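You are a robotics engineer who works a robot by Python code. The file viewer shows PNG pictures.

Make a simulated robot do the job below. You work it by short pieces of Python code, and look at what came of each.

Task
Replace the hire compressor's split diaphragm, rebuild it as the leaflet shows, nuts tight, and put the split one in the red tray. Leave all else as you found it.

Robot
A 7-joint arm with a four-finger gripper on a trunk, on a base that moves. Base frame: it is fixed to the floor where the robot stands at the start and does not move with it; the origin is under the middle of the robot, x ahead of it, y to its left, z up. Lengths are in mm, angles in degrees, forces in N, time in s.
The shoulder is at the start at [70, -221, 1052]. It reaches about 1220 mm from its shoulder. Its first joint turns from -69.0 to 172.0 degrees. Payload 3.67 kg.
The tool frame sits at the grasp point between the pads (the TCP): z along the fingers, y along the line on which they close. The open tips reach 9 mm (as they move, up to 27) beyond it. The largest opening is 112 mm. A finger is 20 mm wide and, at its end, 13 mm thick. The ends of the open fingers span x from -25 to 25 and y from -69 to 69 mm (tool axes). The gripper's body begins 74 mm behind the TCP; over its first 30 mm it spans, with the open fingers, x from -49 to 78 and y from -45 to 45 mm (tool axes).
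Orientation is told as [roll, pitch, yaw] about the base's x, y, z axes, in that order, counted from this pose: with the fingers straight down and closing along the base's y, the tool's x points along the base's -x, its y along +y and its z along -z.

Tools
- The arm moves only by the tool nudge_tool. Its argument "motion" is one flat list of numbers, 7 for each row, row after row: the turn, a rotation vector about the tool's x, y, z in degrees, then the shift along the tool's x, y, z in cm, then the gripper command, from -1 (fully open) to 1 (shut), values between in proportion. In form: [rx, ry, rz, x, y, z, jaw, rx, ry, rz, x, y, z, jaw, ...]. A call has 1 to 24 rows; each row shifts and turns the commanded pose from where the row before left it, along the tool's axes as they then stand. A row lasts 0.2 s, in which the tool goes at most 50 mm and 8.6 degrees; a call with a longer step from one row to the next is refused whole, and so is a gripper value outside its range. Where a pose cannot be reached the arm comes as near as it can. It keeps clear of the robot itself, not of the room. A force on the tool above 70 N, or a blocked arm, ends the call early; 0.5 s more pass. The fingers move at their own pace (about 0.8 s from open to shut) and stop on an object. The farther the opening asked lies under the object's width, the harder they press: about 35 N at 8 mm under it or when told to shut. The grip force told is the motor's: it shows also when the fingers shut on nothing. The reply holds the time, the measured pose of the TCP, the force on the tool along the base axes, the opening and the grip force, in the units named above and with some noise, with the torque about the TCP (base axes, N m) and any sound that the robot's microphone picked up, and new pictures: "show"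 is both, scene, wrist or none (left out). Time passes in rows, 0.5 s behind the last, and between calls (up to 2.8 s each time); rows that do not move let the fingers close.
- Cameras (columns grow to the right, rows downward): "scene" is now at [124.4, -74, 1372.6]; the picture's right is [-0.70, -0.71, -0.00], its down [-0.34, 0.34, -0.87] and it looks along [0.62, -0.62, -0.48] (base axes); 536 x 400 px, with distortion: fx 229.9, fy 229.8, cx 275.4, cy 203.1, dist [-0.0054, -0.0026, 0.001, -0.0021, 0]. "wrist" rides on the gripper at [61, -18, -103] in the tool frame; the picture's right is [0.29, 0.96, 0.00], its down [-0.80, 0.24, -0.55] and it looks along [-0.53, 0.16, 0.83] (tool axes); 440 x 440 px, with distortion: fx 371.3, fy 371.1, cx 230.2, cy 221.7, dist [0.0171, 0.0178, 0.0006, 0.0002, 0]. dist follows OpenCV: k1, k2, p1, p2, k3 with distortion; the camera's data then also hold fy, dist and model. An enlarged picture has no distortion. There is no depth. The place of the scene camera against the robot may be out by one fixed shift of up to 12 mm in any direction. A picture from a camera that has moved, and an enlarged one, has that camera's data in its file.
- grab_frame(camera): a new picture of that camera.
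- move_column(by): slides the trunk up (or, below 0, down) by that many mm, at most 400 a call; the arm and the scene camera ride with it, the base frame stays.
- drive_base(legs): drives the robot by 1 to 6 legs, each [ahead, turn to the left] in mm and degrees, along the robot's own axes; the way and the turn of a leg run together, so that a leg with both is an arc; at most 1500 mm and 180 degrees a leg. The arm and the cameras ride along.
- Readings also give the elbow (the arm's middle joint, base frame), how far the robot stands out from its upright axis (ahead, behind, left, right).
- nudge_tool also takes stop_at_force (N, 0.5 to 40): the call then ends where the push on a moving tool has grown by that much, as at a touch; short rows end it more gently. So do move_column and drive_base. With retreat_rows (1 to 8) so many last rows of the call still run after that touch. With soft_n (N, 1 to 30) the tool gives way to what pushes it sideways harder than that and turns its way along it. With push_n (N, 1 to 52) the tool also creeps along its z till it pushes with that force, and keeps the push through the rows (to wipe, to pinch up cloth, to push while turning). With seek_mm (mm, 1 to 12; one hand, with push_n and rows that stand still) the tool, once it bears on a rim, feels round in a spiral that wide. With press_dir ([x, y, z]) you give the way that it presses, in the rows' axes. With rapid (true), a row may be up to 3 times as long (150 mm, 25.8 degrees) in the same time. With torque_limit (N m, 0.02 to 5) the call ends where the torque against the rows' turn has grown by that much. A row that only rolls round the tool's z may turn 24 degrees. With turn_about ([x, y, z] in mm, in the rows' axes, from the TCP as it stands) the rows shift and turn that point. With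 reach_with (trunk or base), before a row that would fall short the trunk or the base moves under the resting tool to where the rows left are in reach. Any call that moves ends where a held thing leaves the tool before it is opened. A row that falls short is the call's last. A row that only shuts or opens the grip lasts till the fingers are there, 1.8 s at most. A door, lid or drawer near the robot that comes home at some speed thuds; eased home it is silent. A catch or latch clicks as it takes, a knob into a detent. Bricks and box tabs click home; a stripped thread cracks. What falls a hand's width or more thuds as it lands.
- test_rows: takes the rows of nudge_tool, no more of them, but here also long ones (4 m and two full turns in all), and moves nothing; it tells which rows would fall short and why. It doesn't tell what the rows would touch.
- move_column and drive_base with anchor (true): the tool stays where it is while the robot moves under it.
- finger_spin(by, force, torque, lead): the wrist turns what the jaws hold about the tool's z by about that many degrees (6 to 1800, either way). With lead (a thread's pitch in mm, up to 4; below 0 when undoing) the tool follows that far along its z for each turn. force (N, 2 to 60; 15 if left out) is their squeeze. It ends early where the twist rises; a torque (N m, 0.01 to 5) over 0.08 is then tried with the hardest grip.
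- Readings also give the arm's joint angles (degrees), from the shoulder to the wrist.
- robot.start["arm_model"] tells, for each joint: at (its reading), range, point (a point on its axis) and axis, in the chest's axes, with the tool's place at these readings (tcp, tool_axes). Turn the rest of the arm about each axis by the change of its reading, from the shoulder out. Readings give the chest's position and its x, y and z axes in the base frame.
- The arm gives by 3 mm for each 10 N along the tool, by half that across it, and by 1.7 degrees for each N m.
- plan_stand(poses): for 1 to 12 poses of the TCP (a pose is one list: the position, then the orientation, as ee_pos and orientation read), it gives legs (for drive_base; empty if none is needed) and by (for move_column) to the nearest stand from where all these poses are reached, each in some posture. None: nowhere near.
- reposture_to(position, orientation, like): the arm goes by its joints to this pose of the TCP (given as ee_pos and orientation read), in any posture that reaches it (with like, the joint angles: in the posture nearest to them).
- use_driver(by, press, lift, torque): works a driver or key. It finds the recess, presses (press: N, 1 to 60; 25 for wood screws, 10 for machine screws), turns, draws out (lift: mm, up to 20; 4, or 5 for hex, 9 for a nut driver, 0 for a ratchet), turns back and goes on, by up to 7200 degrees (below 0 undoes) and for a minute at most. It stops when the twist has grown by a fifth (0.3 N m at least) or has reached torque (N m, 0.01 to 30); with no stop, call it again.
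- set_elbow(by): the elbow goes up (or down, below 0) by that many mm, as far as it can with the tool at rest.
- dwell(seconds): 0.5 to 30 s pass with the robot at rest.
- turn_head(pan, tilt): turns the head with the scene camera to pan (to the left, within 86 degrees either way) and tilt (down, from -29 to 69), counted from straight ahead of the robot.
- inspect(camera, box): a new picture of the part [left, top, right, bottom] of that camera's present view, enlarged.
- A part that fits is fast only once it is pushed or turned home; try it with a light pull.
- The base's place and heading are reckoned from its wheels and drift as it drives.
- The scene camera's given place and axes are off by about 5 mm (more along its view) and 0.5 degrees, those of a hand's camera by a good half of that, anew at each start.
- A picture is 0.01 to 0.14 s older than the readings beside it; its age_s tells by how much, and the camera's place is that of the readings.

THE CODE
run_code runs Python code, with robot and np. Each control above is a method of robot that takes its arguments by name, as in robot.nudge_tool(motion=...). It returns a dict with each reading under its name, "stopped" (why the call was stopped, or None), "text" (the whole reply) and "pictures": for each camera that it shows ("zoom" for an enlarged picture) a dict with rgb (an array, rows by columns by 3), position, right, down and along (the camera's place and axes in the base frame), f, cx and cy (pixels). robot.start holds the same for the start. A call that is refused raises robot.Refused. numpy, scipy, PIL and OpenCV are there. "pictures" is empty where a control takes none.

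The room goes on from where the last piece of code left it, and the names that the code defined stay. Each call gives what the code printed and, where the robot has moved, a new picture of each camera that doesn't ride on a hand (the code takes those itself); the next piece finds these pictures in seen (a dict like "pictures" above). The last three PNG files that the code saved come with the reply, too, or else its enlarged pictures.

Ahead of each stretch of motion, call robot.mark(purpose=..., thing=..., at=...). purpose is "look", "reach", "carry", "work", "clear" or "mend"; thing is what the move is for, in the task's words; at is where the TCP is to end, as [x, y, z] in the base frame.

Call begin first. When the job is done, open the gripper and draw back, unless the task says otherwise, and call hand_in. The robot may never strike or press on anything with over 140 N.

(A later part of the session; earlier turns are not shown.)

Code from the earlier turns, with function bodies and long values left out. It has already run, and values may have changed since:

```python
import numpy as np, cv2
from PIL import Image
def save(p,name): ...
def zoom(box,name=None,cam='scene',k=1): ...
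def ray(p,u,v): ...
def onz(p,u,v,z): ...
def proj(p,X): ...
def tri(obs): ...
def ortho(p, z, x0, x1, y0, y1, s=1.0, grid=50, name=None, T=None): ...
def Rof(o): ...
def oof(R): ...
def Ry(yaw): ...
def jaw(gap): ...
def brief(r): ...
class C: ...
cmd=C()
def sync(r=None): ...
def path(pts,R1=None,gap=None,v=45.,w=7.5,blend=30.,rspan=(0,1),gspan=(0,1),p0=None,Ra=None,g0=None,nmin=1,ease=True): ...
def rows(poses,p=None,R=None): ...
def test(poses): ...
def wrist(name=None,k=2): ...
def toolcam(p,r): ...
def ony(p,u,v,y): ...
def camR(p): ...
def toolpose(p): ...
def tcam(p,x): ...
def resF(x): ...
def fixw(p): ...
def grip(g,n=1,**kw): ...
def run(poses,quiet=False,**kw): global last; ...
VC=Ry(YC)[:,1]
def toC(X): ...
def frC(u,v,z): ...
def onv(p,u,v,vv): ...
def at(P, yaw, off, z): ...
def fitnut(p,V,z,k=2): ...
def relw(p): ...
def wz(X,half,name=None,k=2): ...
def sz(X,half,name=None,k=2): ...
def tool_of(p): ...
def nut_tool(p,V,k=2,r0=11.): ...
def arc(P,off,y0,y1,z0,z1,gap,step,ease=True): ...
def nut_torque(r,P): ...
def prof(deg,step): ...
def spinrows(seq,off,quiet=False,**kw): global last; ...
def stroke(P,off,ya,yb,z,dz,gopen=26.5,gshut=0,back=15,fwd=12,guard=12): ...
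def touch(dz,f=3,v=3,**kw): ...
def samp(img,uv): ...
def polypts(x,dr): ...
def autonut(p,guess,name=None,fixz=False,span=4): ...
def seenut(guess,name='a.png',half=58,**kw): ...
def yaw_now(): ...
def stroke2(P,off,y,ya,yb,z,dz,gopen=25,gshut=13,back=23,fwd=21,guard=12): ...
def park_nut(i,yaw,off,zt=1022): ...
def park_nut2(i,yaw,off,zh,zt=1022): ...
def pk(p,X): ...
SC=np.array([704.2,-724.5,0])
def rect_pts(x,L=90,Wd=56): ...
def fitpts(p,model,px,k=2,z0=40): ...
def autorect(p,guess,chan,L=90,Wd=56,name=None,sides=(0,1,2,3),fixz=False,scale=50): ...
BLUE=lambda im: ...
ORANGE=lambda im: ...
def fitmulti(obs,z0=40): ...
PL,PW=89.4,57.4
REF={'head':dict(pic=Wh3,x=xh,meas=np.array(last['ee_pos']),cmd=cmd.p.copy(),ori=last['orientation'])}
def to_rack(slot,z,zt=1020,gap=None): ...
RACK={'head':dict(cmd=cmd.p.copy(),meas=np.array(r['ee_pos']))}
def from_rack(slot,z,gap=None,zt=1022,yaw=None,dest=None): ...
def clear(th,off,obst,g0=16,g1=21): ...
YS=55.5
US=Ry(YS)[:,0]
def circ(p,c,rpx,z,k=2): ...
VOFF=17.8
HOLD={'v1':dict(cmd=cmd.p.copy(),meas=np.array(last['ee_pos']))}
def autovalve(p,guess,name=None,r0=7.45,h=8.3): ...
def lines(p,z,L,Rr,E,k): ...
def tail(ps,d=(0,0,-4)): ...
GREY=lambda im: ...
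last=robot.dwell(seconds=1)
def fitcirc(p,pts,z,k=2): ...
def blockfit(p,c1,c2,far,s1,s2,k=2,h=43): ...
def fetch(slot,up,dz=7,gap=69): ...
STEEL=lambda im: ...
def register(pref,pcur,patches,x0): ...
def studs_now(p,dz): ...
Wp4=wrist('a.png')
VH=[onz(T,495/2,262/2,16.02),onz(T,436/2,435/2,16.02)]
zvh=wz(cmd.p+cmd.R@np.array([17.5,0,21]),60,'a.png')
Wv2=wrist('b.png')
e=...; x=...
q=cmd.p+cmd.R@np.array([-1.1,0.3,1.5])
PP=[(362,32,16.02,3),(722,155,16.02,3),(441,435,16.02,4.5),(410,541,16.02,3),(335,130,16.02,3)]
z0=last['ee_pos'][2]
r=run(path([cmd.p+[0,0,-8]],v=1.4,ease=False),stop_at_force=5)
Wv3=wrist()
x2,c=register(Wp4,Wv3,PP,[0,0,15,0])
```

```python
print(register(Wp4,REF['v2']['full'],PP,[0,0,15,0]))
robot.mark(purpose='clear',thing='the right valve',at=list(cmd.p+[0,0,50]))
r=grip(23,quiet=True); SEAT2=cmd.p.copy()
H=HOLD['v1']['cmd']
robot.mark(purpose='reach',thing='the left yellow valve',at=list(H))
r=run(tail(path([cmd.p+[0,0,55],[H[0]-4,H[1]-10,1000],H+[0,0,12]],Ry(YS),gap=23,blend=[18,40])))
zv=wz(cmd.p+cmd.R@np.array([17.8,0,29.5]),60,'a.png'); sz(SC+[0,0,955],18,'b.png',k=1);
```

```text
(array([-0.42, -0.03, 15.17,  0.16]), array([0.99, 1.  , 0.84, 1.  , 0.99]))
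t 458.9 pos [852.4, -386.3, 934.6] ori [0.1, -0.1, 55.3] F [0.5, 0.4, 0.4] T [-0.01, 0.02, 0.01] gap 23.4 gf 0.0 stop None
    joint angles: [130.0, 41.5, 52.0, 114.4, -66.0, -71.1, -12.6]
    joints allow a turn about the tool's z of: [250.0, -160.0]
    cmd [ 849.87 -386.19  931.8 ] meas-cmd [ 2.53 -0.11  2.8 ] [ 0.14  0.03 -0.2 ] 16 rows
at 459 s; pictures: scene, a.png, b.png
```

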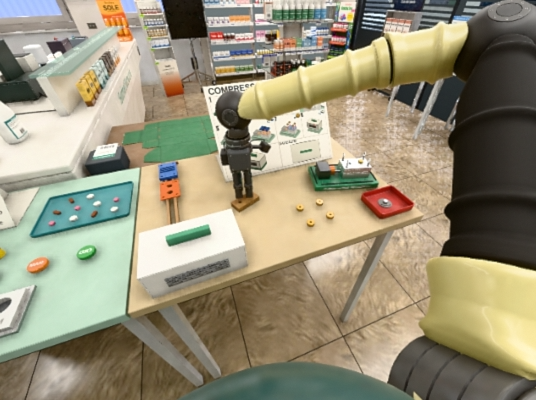

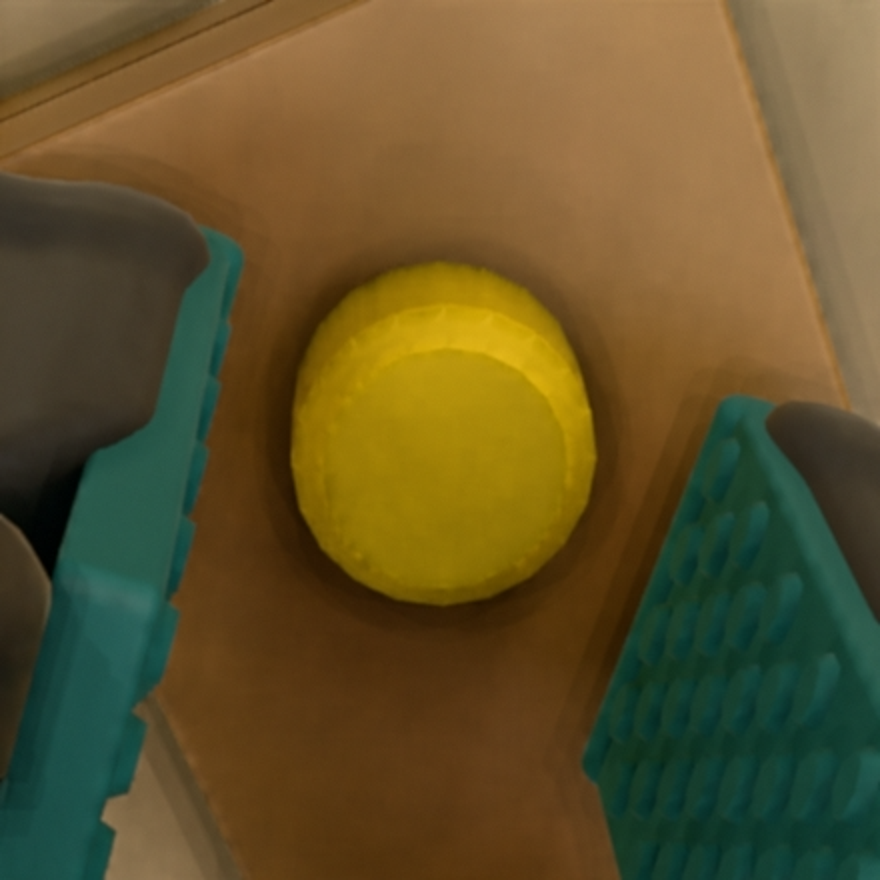

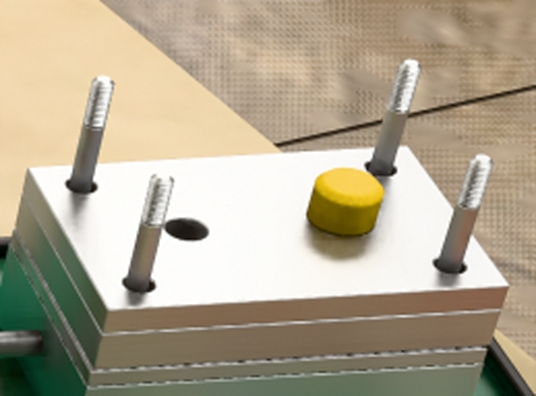

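```python
c,rad=circ(zv,(444,454),152,30.3); print(c,rad); assert np.abs(c[:2]-[VOFF,0]).max()<2
q=cmd.p+cmd.R@np.array([c[0]-17.6,c[1],8.7])
r=run(path([q],v=3.5)+[(q,cmd.R,10.5)]*3); assert abs(r['finger_gap']-15.2)<.6
zvh=wz(cmd.p+cmd.R@np.array([17.5,0,21]),60,'a.png',k=1)
D=SEAT2-35*US+[0,-0.5,0]
robot.mark(purpose='carry',thing='the left valve, into the plate',at=list(D))
ps=path([cmd.p+[0,0,9]],v=4,ease=False)
ps+=path([cmd.p+[0,0,95],[D[0],D[1],1034],[D[0],D[1],1014]],p0=ps[-1][0],blend=[50,16])[:-1]
ps+=path([[D[0],D[1],1002]],p0=ps[-1][0],v=5)
r=run(ps)
Wv4=wrist('b.png')
```

```text
[16.78  0.59 30.3 ] 7.480610379993105
t 460.7 pos [851.1, -384.6, 925.0] ori [0.1, -0.1, 55.3] F [-0.3, 0.4, 0.3] T [-0.02, 0.02, 0.01] gap 15.2 gf 13.1 stop None
    mean force: [0.19, 0.0, 0.29]
    joint angles: [129.6, 41.3, 51.5, 114.7, -66.5, -70.3, -12.2]
    joints allow a turn about the tool's z of: [250.0, -160.0]
    cmd [ 849.85 -385.18  923.1 ] meas-cmd [1.25 0.58 1.9 ] [ 0.14  0.03 -0.2 ] 7 rows
t 465.1 pos [722.7, -697.1, 1002.9] ori [0.1, -0.1, 55.3] F [-0.5, 0.6, 0.5] T [-0.02, 0.02, 0.01] gap 15.2 gf 13.1 stop None
    joint angles: [145.2, 72.5, 44.6, 108.1, -73.6, -93.5, -41.7]
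    joints allow a turn about the tool's z of: [310.0, -130.0]
    cmd [ 722.96 -697.57 1002.  ] meas-cmd [-0.26  0.47  0.9 ] [ 0.14  0.03 -0.2 ] 21 rows
at 465 s; pictures: scene, a.png, b.png
```

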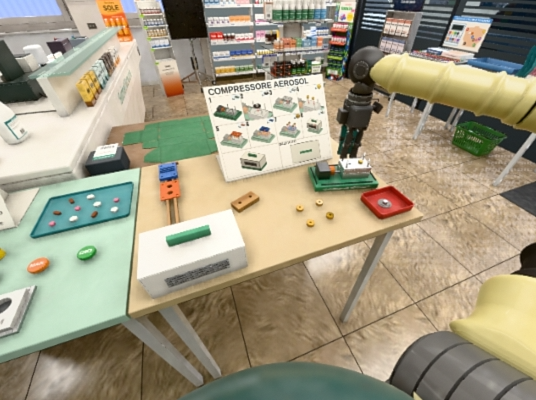

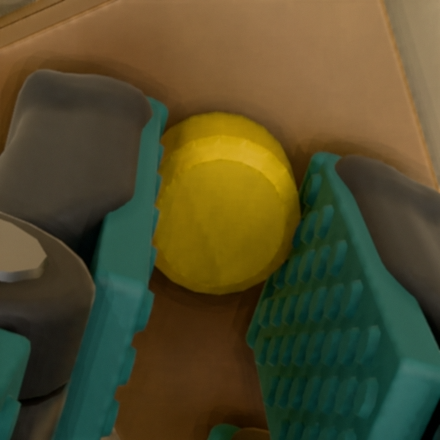

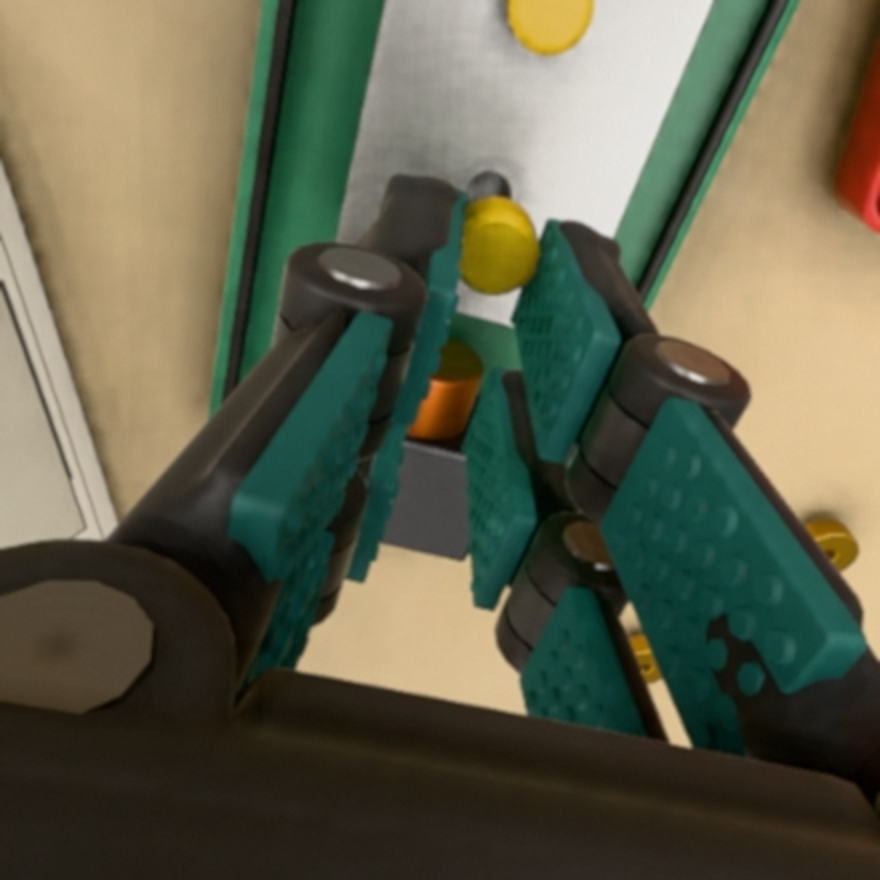

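```python
def plate_from_edges(p,L,Rr,E,k=2,z=50):
    T=tool_of(p)
    for i in range(3):
        P=lambda pts:np.array([onz(T,u/k,v/k,z)[:2] for u,v in pts]); l,r_,e=P(L),P(Rr),P(E)
        d=(l[0]-l[1])/np.linalg.norm(l[0]-l[1])+(r_[0]-r_[1])/np.linalg.norm(r_[0]-r_[1]); d/=np.linalg.norm(d); n=np.array([-d[1],d[0]])
        w=abs(l.mean(0)@n-r_.mean(0)@n); zz=z; z=T['position'][2]+(z-T['position'][2])*PW/w
    return n*((l.mean(0)+r_.mean(0))@n/2)+d*(e.mean(0)@d+PL/2-17.4),zz
print(circ(zvh,(220,214),80,21.5,k=1)); print(circ(Wv4,(488,193),22,57.7)); print(plate_from_edges(Wv4,[(385,2),(340,222)],[(713,3),(620,228)],[(458,313),(512,326)]))
h,_=circ(Wv4,(488,193),22,57.7); assert np.abs(h[:2]-[17.7,0]).max()<1.5
q=cmd.p+cmd.R@np.array([h[0]-17.7,h[1],19.5])
r=run(path([q],v=5),stop_at_force=4)
Wv5=wrist('a.png')
```

```text
(array([17.71, -0.04, 21.5 ]), np.float64(7.436958964527359))
(array([17.66, -0.46, 57.7 ]), np.float64(4.538196033829915))
(array([17.75, -0.11]), np.float64(57.37711216466876))
t 466.6 pos [723.3, -697.0, 983.0] ori [0.1, -0.1, 55.3] F [-0.7, -0.2, -1.0] T [-0.03, -0.02, 0.02] gap 15.2 gf 14.0 stop None
    joint angles: [143.2, 73.3, 45.1, 108.8, -74.9, -92.3, -41.4]
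    joints allow a turn about the tool's z of: [310.0, -130.0]
    cmd [ 723.37 -697.8   982.5 ] meas-cmd [-0.07  0.8   0.5 ] [ 0.14  0.03 -0.2 ] 6 rows
at 467 s; pictures: scene, a.png
```

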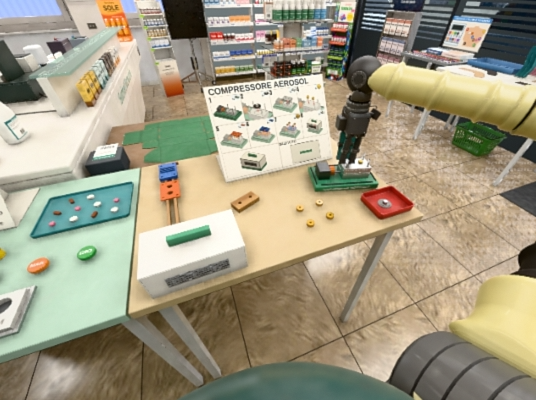

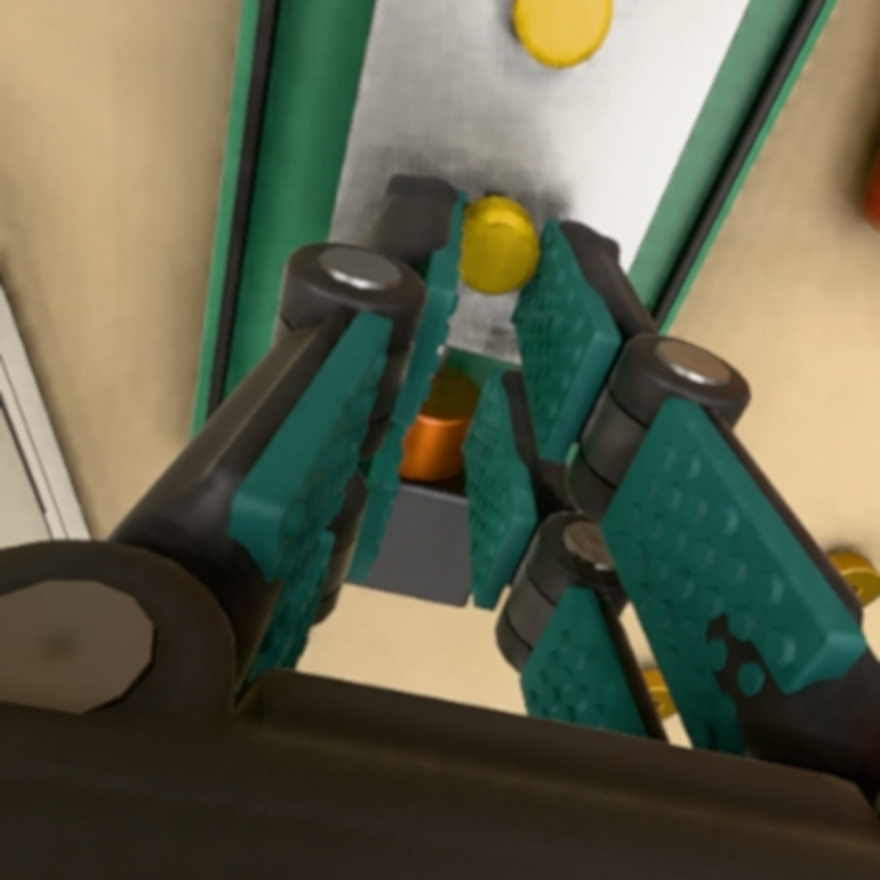

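```python
h,zz=plate_from_edges(Wv5,[(376,2),(329,235)],[(748,3),(632,270)],[(448,347),(518,364)],z=38); print(h,zz)
assert np.abs(h-[17.7,0]).max()<1.8
q=cmd.p+cmd.R@np.array([h[0]-17.7,h[1]-.15,1.0]); z0=last['ee_pos'][2]
r=run([(q,cmd.R,10.5)]+path([q+[0,0,-11]],p0=q,v=1.6,ease=False),stop_at_force=4.5); print('down',z0-r['ee_pos'][2])
Wv6=wrist('a.png',k=1)
print(register(REF['v1']['full'],Wv6,[(368,40,30,4),(335,200,30,3),(720,80,30,5),(480,372,30,3),(570,70,21,4)],[0,0,0,0]))
```

```text
[17.86 -0.14] 38.54330396259603
t 468.8 pos [723.1, -697.5, 973.9] ori [0.0, -0.1, 55.3] F [1.6, -0.4, 4.1] T [-0.08, -0.05, 0.03] gap 15.2 gf 13.4 stop stopped in row 8: the force on the tool changed by as much as was asked; the commanded pose now lies on the row's line, as far along as the tool got
    joint angles: [142.8, 73.4, 44.6, 109.1, -75.4, -91.5, -41.4]
    joints allow a turn about the tool's z of: [310.0, -130.0]
    stopped in row 8: the force on the tool changed by as much as was asked; the commanded pose now lies on the row's line, as far along as the tool got
    cmd [ 723.52 -698.09  973.9 ] meas-cmd [-0.42  0.59  0.  ] [ 0.08 -0.06 -0.2 ] 8 rows
down 9.100000000000023
(array([0.36, 0.72, 0.14, 0.55]), array([1.  , 0.96, 1.  , 0.9 , 0.96]))
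at 469 s; pictures: scene, a.png
```

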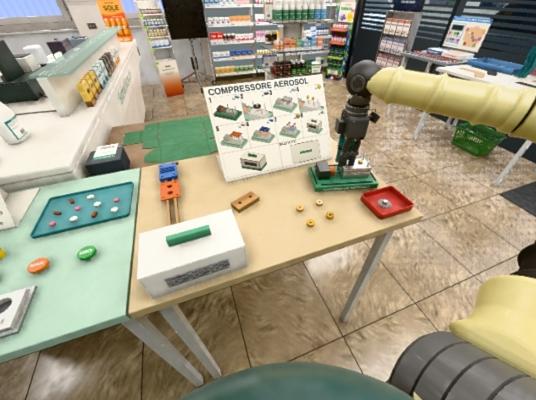

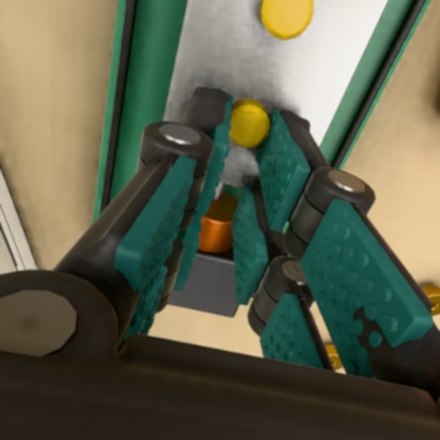

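```python
robot.mark(purpose='clear',thing='the left valve',at=list(cmd.p+[0,0,50]))
r=grip(21,quiet=True)
robot.mark(purpose='reach',thing='the orange gasket',at=list(RACK['gasket']['cmd']))
r=run(path([cmd.p+[0,0,12]],v=6,ease=False),quiet=True,stop_at_force=5); assert not r['stopped']
r=run(fetch('gasket',42,dz=6))
xr,f=autorect(wrist(),[0,0,27,0],ORANGE,PL,PW,name='a.png'); print(xr,f)
```

```text
t 475.1 pos [1035.6, -223.3, 925.6] ori [0.3, 0.3, -18.7] F [0.5, -0.4, 0.4] T [-0.02, 0.0, 0.01] gap 68.5 gf 0.0 stop None
    joint angles: [124.3, 12.4, 49.9, 87.2, -50.7, -65.5, 56.1]
    joints allow a turn about the tool's z of: [150.0, -240.0]
    cmd [1033.68 -223.18  922.9 ] meas-cmd [ 1.92 -0.12  2.7 ] [ 0.38  0.19 -0.  ] 20 rows
[-1.92 -0.96 29.81  0.14] 0.57
at 475 s; pictures: scene, a.png
```

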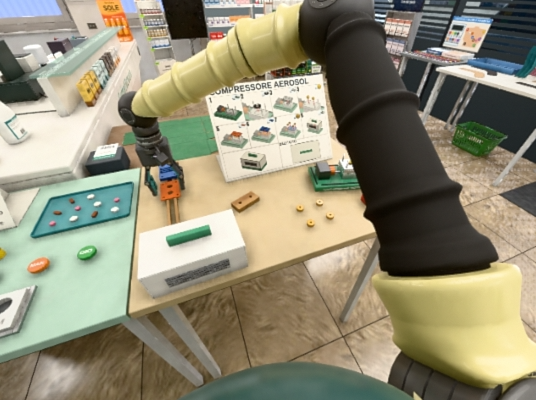

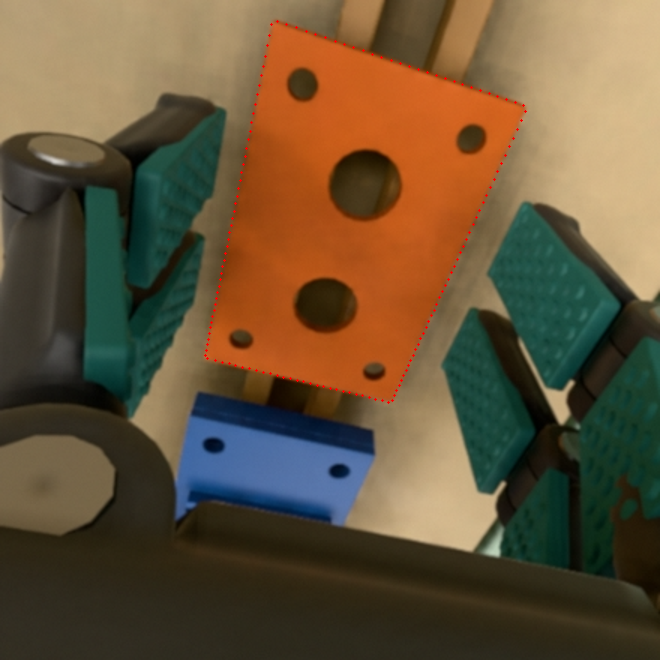

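```python
q=cmd.p+cmd.R@np.array([-1.5,-0.6,8.4])
r=run(path([q],gap=63,v=3.5))
xr,f=autorect(wrist(),[0,0,21.3,0],ORANGE,PL,PW); print(xr,f)
assert f>.5 and np.abs(xr[:2]).max()<2 and abs(xr[2]-21)<2
q=cmd.p+cmd.R@np.array([0,(xr[1]+.3)*.7,xr[2]-21.1])
r=run([(q,cmd.R,62),(q,cmd.R,52),(q,cmd.R,52),(q,cmd.R,52)])
xin,f=autorect(wrist(),[0,0,21,0],ORANGE,PL,PW,name='a.png'); print(xin,f)
```

```text
t 476.7 pos [1038.4, -224.2, 918.4] ori [0.2, -0.1, -19.3] F [0.1, -1.0, -0.4] T [0.02, 0.01, 0.0] gap 62.3 gf 0.1 stop None
    joint angles: [123.8, 12.3, 49.8, 87.2, -51.5, -65.0, 56.9]
    joints allow a turn about the tool's z of: [150.0, -240.0]
    cmd [1034.91 -224.23  914.5 ] meas-cmd [3.49 0.03 3.9 ] [ 0.16 -0.16 -0.6 ] 4 rows
[ 0.62 -0.02 22.36 -0.36] 0.58
t 477.8 pos [1039.0, -224.1, 915.3] ori [0.2, -0.1, -19.3] F [-0.3, 0.0, 0.1] T [-0.02, -0.02, 0.01] gap 57.8 gf 21.3 stop None
    mean force: [0.23, 0.41, 0.11]
    joint angles: [123.7, 12.2, 49.7, 87.1, -51.5, -64.9, 56.9]
    joints allow a turn about the tool's z of: [150.0, -240.0]
    cmd [1034.97 -224.05  913.24] meas-cmd [ 4.03 -0.05  2.06] [ 0.16 -0.16 -0.6 ] 4 rows
[ 1.27 -0.25 20.28 -0.  ] 0.67
at 478 s; pictures: scene, a.png
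```

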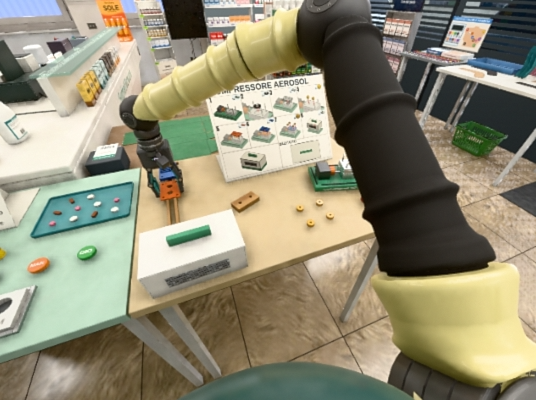

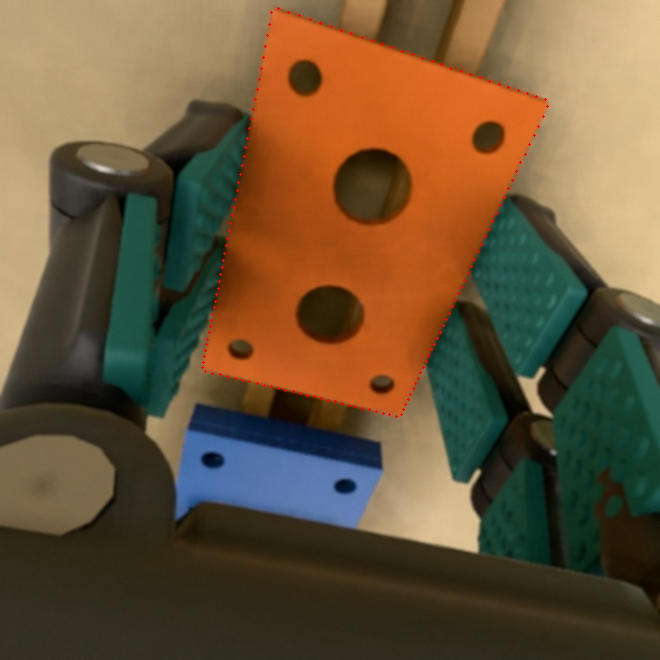

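```python
D=np.array([702.6,-726.3,0])-Ry(55.3)[:,0]*xin[0]
robot.mark(purpose='carry',thing='the orange gasket, onto the studs',at=list(D+[0,0,970]))
ps=from_rack('gasket',1012,dest=D,zt=1024,yaw=55.3)[:-1]
ps+=path([D+[0,0,1001]],p0=ps[-1][0],Ra=ps[-1][1],R1=Ry(55.3),v=5)
r=run(ps)
Wq=wrist('a.png'); s,c=studs_now(Wq,-8); print(s,c); xin,f=autorect(Wq,xin,ORANGE,PL,PW); print(xin,f)
sz(SC+[0,0,965],20,'b.png',k=1);
```

```text
t 483.4 pos [703.1, -724.8, 1001.8] ori [0.4, -0.1, 54.8] F [0.8, -0.5, -1.0] T [0.02, -0.02, 0.03] gap 57.8 gf 20.5 stop None
    joint angles: [146.9, 75.8, 44.2, 107.3, -75.2, -96.3, -44.2]
    joints allow a turn about the tool's z of: [220.0, -120.0]
    cmd [ 703.32 -725.26 1001.  ] meas-cmd [-0.22  0.46  0.8 ] [ 0.31  0.27 -0.5 ] 24 rows
[-0.11 -1.33 30.58 -0.21] [1.   0.99 1.   1.   1.   0.99]
[ 1.31 -0.31 20.11  0.  ] 0.72
at 483 s; pictures: scene, a.png, b.png
```

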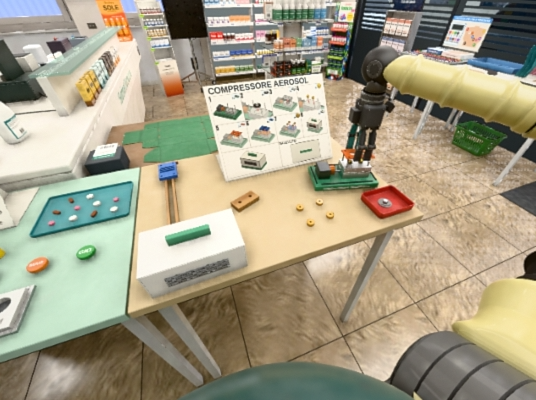

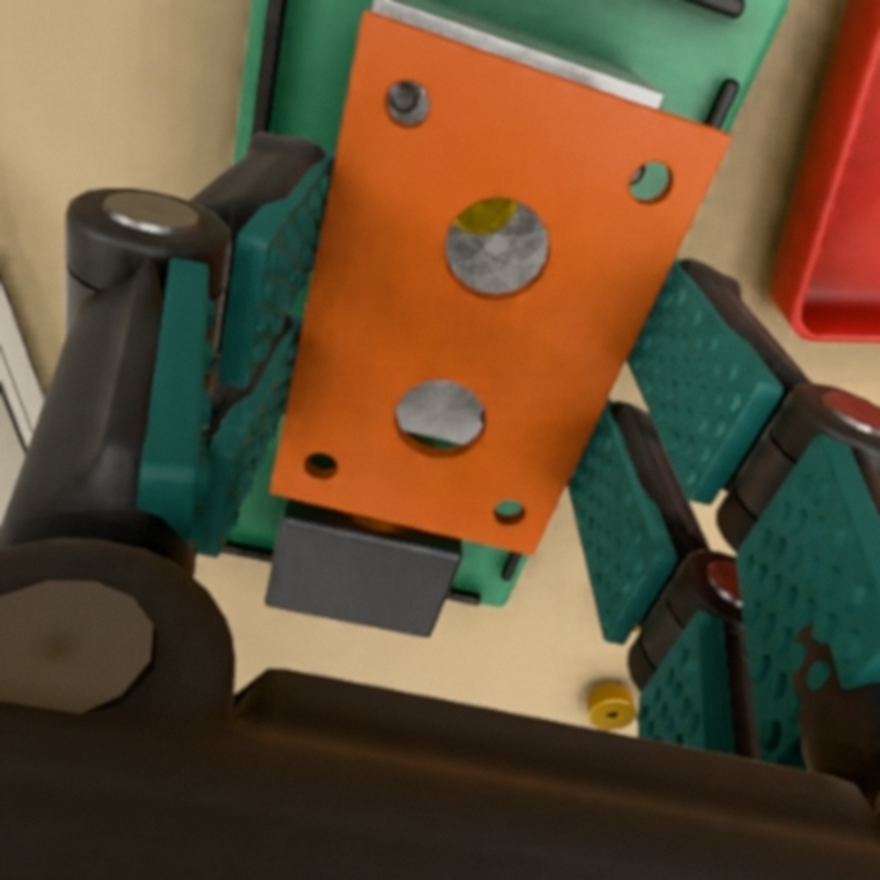

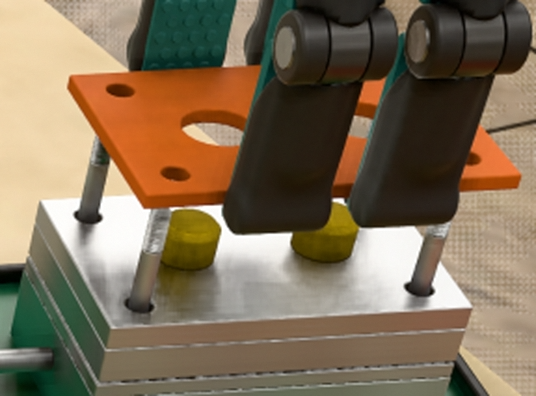

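```python
q=cmd.p+cmd.R@np.array([-1.3,-1.0,4.3])
r=run(path([q],Ry(55.5),v=2),stop_at_force=4)
Wq=wrist(); s,c=studs_now(Wq,-12); print(s,c)
za=zoom([180,25,230,75],cam='wrist'); zb_=zoom([300,65,350,115],cam='wrist')
Image.fromarray(np.hstack([za['rgb'],zb_['rgb']])).save('a.png')
```

```text
t 484.4 pos [704.3, -723.2, 998.7] ori [0.4, -0.1, 54.8] F [-0.3, 0.2, -0.7] T [0.03, -0.01, -0.02] gap 57.8 gf 21.6 stop None
    joint angles: [146.6, 75.6, 44.0, 107.3, -75.2, -95.7, -44.1]
    joints allow a turn about the tool's z of: [220.0, -120.0]
    cmd [ 704.88 -724.76  996.7 ] meas-cmd [-0.58  1.56  2.  ] [ 0.31  0.27 -0.7 ] 4 rows
[ 1.78  0.13 26.56 -0.25] [1.   0.99 1.   1.   1.   1.  ]
at 484 s; pictures: scene, a.png
```

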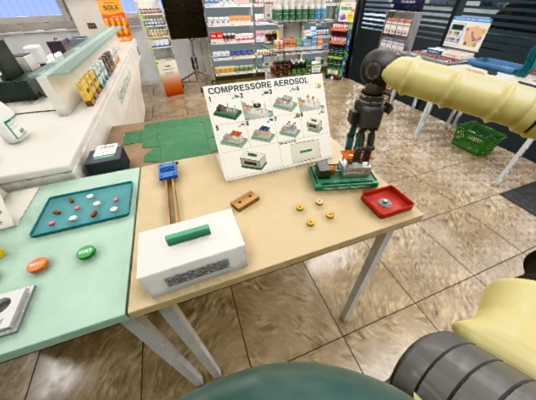

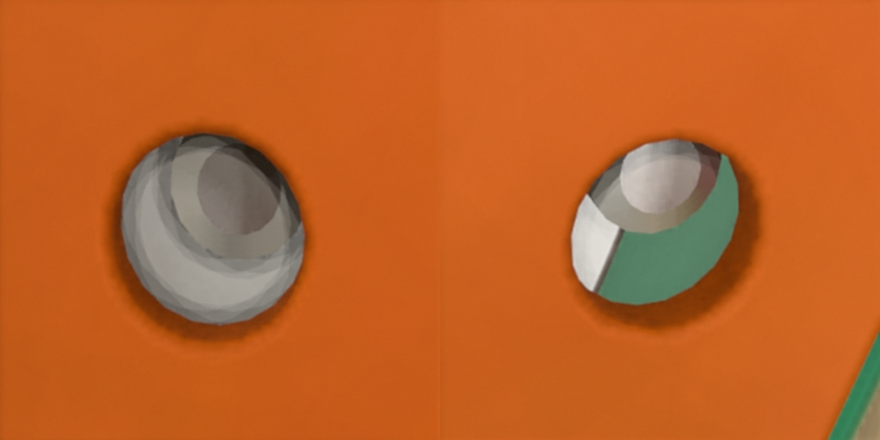

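```python
print(onz(tool_of(za),238,190,26.6),onz(tool_of(za),210,236,20.1),onz(tool_of(zb_),220,176,26.6),onz(tool_of(zb_),226,233,20.1))
q=cmd.p+cmd.R@np.array([0.25,0.3,2]); z0=last['ee_pos'][2]
ps=[(q,cmd.R,52)]+path([q+[0,0,-6]],p0=q,v=2,ease=False)+path([q+[0,0,-15]],p0=q+[0,0,-6],v=4.5,ease=False)+path([q+[0,0,-32]],p0=q+[0,0,-15],v=2.2,ease=False)
r=run(ps,stop_at_force=4); print('down',z0-r['ee_pos'][2])
Wg5=wrist('a.png'); print(autorect(Wg5,xin,ORANGE,PL,PW)); sz(SC+[0,0,950]+VC*10,18,'b.png');
```

```text
[ 36.54 -19.5   26.6 ] [ 35.93 -19.92  20.1 ] [36.62 20.57 26.6 ] [35.92 19.68 20.1 ]
t 486.6 pos [704.8, -722.1, 980.1] ori [0.4, 0.0, 54.8] F [-2.6, -0.6, 0.7] T [0.01, 0.01, 0.03] gap 57.8 gf 21.3 stop stopped in row 8: the force on the tool changed by as much as was asked; the commanded pose now lies on the row's line, as far along as the tool got
    joint angles: [145.8, 76.0, 43.1, 107.9, -76.2, -94.3, -44.0]
    joints allow a turn about the tool's z of: [320.0, -120.0]
    stopped in row 8: the force on the tool changed by as much as was asked; the commanded pose now lies on the row's line, as far along as the tool got
    cmd [ 704.5  -724.79  980.1 ] meas-cmd [0.3  2.69 0.  ] [ 0.23  0.33 -0.7 ] 14 rows
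down 18.600000000000023
(array([ 1.35, -0.23, 20.03, -0.02]), np.float64(0.72))
at 487 s; pictures: scene, a.png, b.png
```

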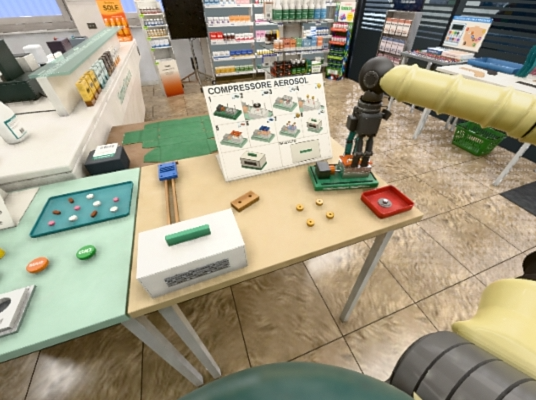

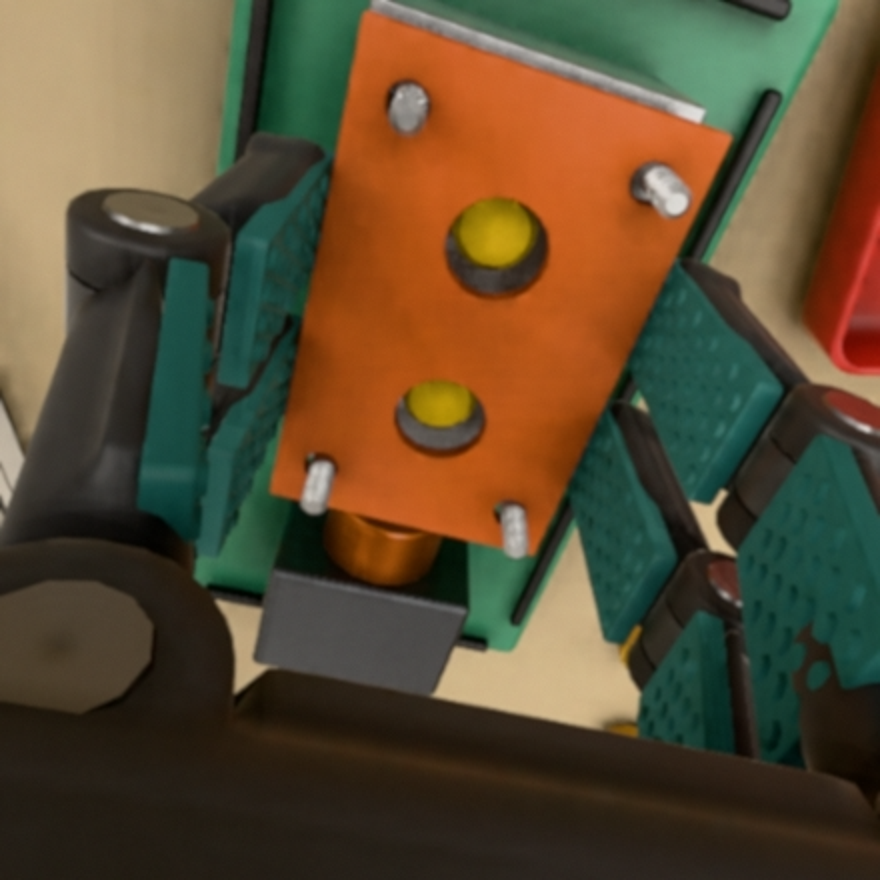

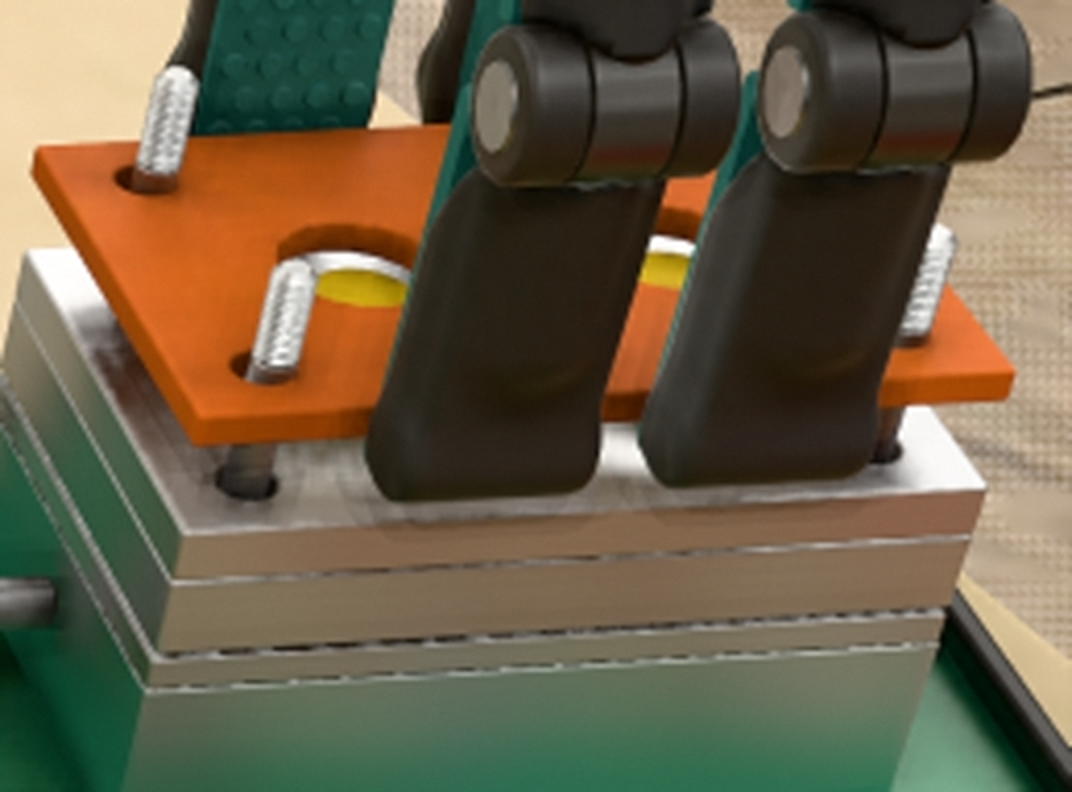

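```python
q=cmd.p+cmd.R@np.array([1.1,0.5,0.5]); z0=last['ee_pos'][2]
r=run([(q,cmd.R,52)]+path([q+[0,0,-15]],p0=q,v=2,ease=False),stop_at_force=4.5); print('down',z0-r['ee_pos'][2])
Wg5=wrist('a.png',k=1); print(autorect(Wg5,xin,ORANGE,PL,PW)); sz(SC+[0,0,950]+VC*10,18,'b.png');
```

```text
t 488.0 pos [703.6, -723.3, 977.5] ori [0.4, -0.1, 54.8] F [0.3, -0.1, -0.6] T [-0.01, 0.01, 0.01] gap 57.8 gf 21.1 stop stopped in row 5: the force on the tool changed by as much as was asked; the commanded pose now lies on the row's line, as far along as the tool got
    joint angles: [146.0, 76.4, 42.9, 108.2, -76.4, -94.2, -44.0]
    joints allow a turn about the tool's z of: [320.0, -120.0]
    stopped in row 5: the force on the tool changed by as much as was asked; the commanded pose now lies on the row's line, as far along as the tool got
    cmd [ 703.46 -725.42  977.5 ] meas-cmd [0.14 2.12 0.  ] [ 0.31  0.27 -0.7 ] 9 rows
down 2.6000000000000227
(array([ 1.34, -0.24, 20.02, -0.02]), np.float64(0.73))
at 488 s; pictures: scene, a.png, b.png
```

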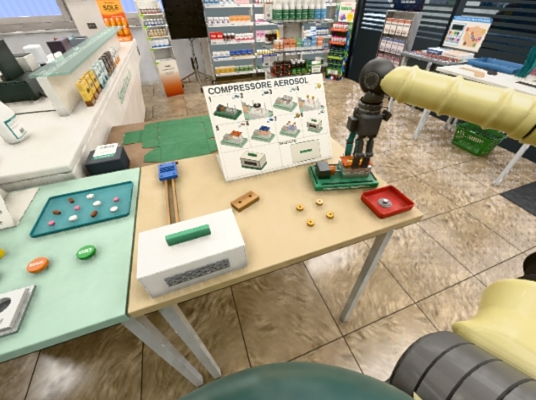

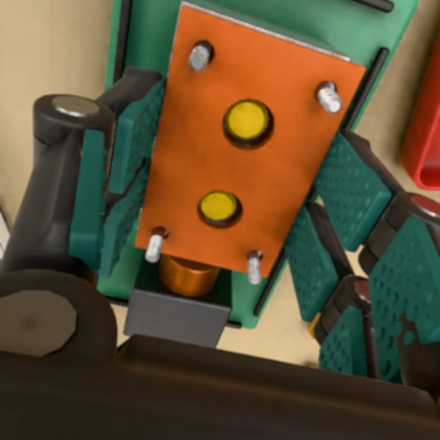

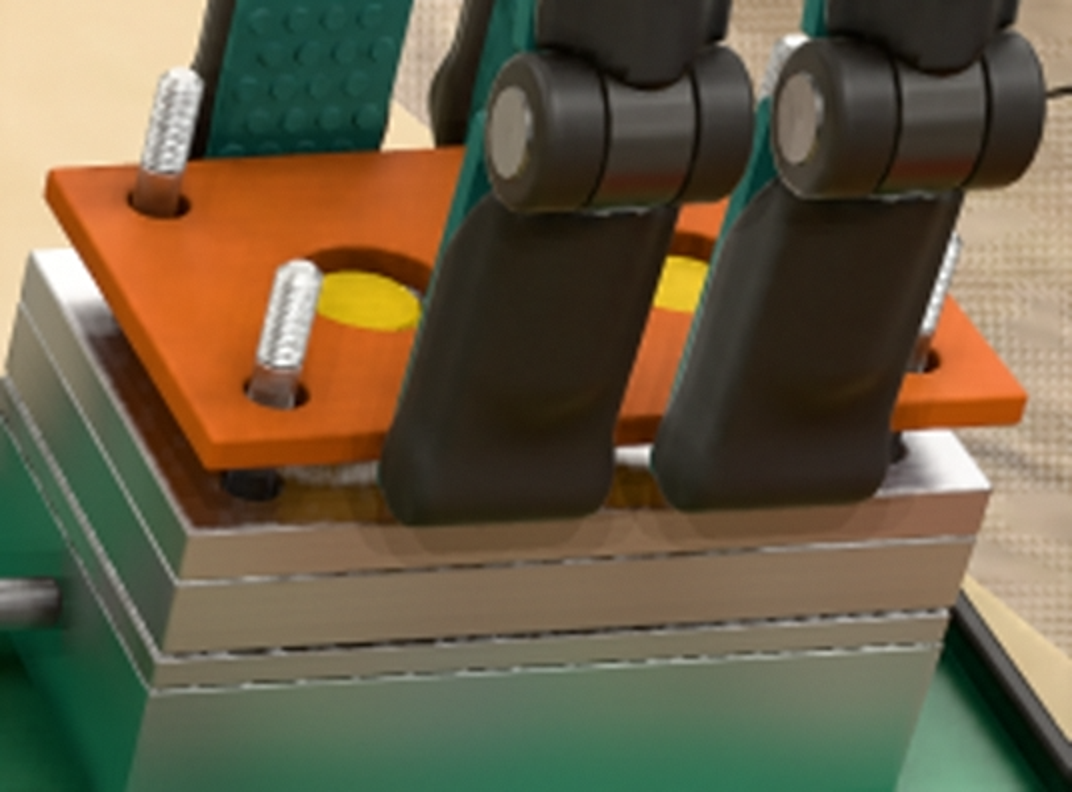

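```python
za=zoom([208,85,288,165],cam='wrist'); zb_=zoom([180,168,260,248],cam='wrist')
Image.fromarray(np.hstack([za['rgb'],zb_['rgb']])).resize((1320,660),Image.BICUBIC).save('a.png')
```

```text
at 488 s; pictures: a.png
```

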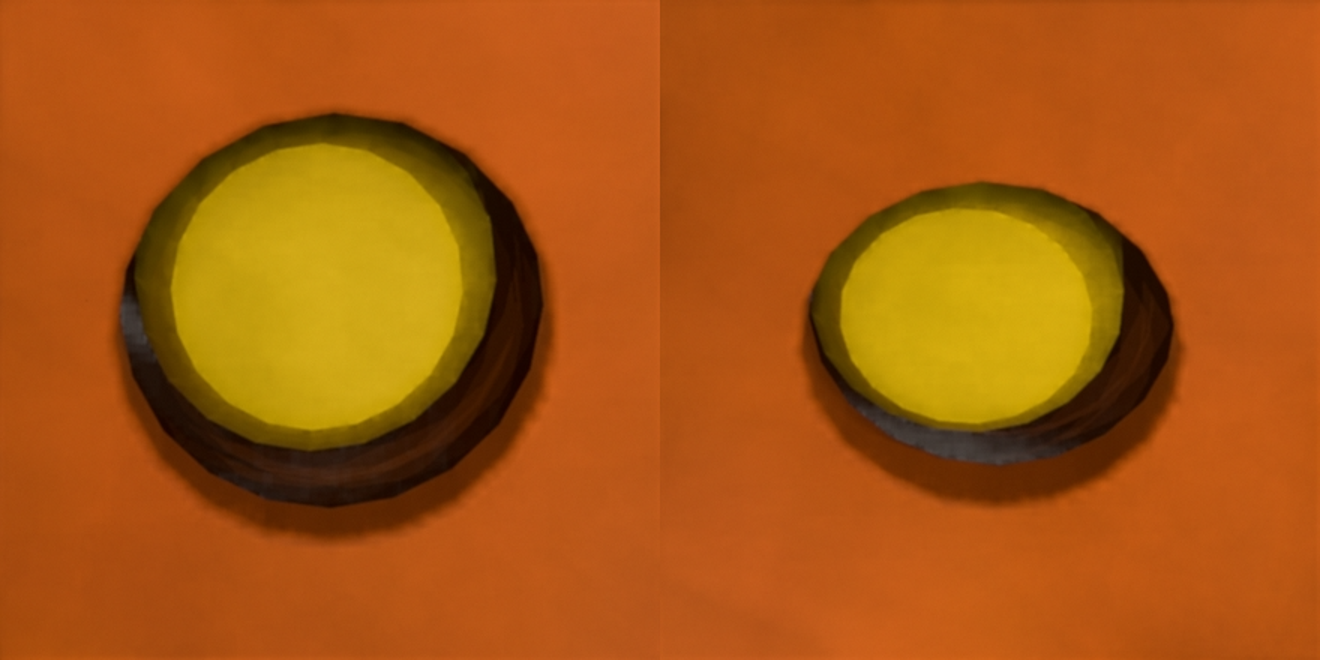

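```python
print(fitcirc(za,[(543,290),(530,370),(457,463),(330,506),(207,470),(130,370)],24,k=1.5),fitcirc(za,[(497,262),(480,345),(385,436),(307,451),(190,405),(137,300),(490,215)],24,k=1.5))
o=lambda L:[(u-660,v) for u,v in L]
print(fitcirc(zb_,o([(1173,320),(1143,400),(1050,458),(980,465),(880,432),(820,350)]),24,k=1.5),fitcirc(zb_,o([(1124,290),(1108,350),(1045,418),(965,432),(870,405),(815,320)]),24,k=1.5))
print(studs_now(Wg5,-32))
```

```text
(array([18.34, -0.04,  8.78]), np.float64(0.04)) (array([19.27, -1.  ,  7.46]), np.float64(0.04))
(array([-16.79,   0.13,   8.57]), np.float64(0.08)) (array([-16.44,  -1.26,   7.37]), np.float64(0.18))
(array([ 1.1 , -0.6 ,  6.73, -0.21]), array([0.97, 0.98, 0.99, 0.86, 0.7 , 0.89]))
at 488 s; pictures: none, as the robot has not moved
```

```python
q=cmd.p+cmd.R@np.array([0.25,-0.95,-0.3]); z0=last['ee_pos'][2]
r=run([(q,cmd.R,52)]*2+path([q+[0,0,-13]],p0=q,v=1.8,ease=False),stop_at_force=5); print('down',z0-r['ee_pos'][2])
Wg5=wrist('a.png',k=1); print(autorect(Wg5,xin,ORANGE,PL,PW)); sz(SC+[0,0,950]+VC*10,18,'b.png');
```

```text
t 490.5 pos [703.2, -724.6, 969.5] ori [0.4, 0.0, 54.8] F [0.7, 3.3, 0.8] T [-0.01, 0.01, -0.02] gap 57.8 gf 20.4 stop stopped in row 10: the force on the tool changed by as much as was asked; the commanded pose now lies on the row's line, as far along as the tool got
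    joint angles: [145.6, 76.4, 42.4, 108.2, -76.7, -93.5, -44.2]
    joints allow a turn about the tool's z of: [320.0, -120.0]
    stopped in row 10: the force on the tool changed by as much as was asked; the commanded pose now lies on the row's line, as far along as the tool got
    cmd [ 704.1  -726.16  969.5 ] meas-cmd [-0.9   1.56  0.  ] [ 0.23  0.33 -0.7 ] 10 rows
down 8.0
(array([ 1.41, -0.26, 20.07, -0.04]), np.float64(0.74))
at 490 s; pictures: scene, a.png, b.png
```

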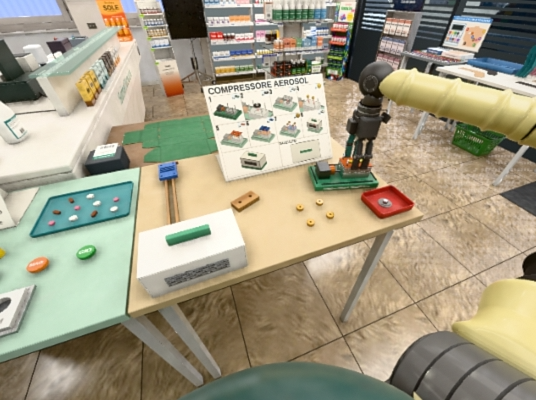

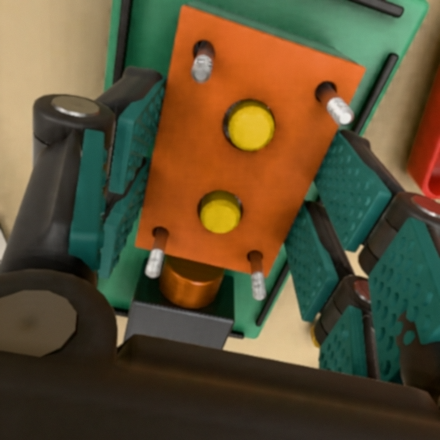

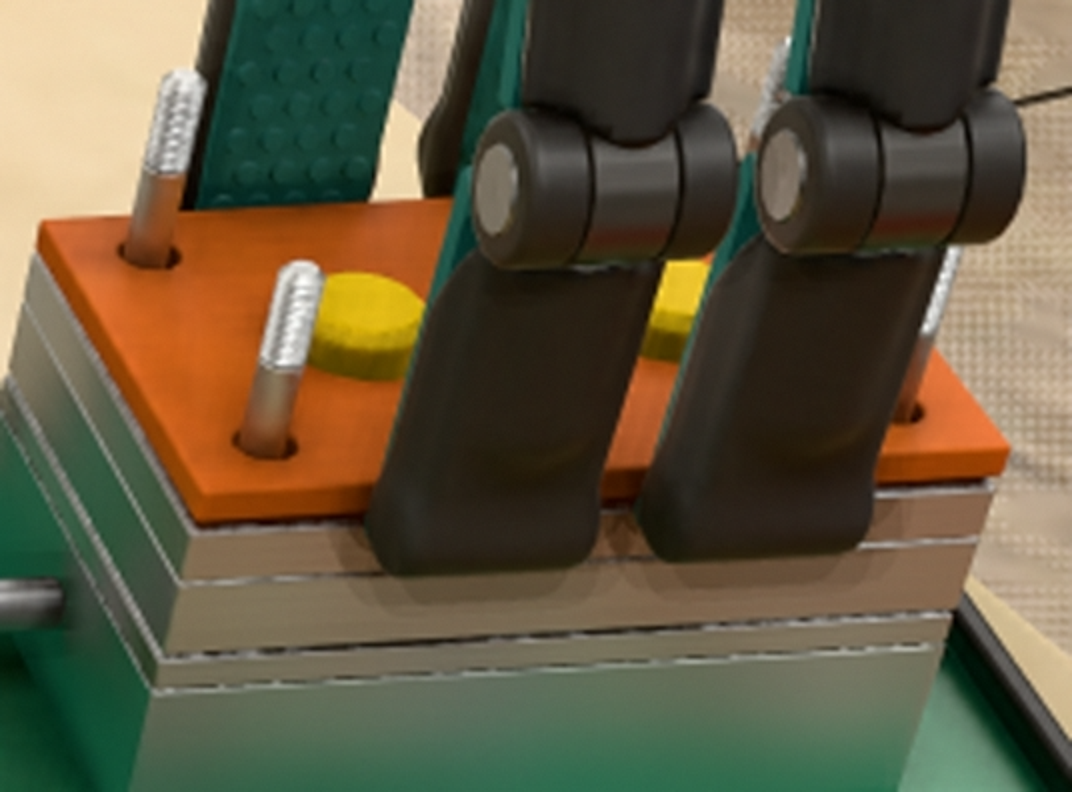

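```python
robot.mark(purpose='clear',thing='the orange gasket',at=list(cmd.p+[0,0,50]))
r=grip(69)
Wg6=wrist(); xg,f=autorect(Wg6,xin,ORANGE,PL,PW); print(xg,f)
za=zoom([208,85,288,165],cam='wrist'); zb_=zoom([180,168,260,248],cam='wrist')
Image.fromarray(np.hstack([za['rgb'],zb_['rgb']])).save('b.png')
sz(SC+[0,0,950]+VC*10,18,'c.png',k=1); GASK=cmd.p.copy()
robot.mark(purpose='reach',thing='the blue head',at=list(RACK['head']['cmd']))
r=run(fetch('head',54,dz=5))
xr,f=autorect(wrist(),[0,0,24,0],BLUE,PL,PW,name='a.png'); print(xr,f)
```

```text
t 491.5 pos [703.0, -724.8, 969.2] ori [0.4, -0.3, 55.3] F [-0.5, 0.3, -0.8] T [-0.01, 0.01, -0.01] gap 68.8 gf 0.1 stop None
    mean force: [0.07, 0.23, 0.45]
    joint angles: [145.7, 76.5, 42.4, 108.2, -76.7, -93.5, -44.7]
    joints allow a turn about the tool's z of: [320.0, -120.0]
    cmd [ 704.1  -726.16  969.5 ] meas-cmd [-1.1   1.36 -0.3 ] [ 0.47  0.16 -0.2 ] 1 rows
[ 0.97 -0.3  20.73  0.48] 0.77
t 496.8 pos [1134.7, -257.3, 927.9] ori [0.1, 0.2, -19.1] F [0.2, -0.1, -0.6] T [0.02, 0.0, -0.01] gap 68.8 gf 0.1 stop None
    joint angles: [118.0, 7.3, 49.5, 67.3, -48.1, -72.2, 45.4]
    joints allow a turn about the tool's z of: [150.0, -220.0]
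    cmd [1133.11 -256.89  926.1 ] meas-cmd [ 1.59 -0.41  1.8 ] [ 0.16  0.16 -0.4 ] 23 rows
[-2.26 -0.87 25.43 -0.11] 0.61
at 497 s; pictures: scene, b.png, c.png, a.png
```

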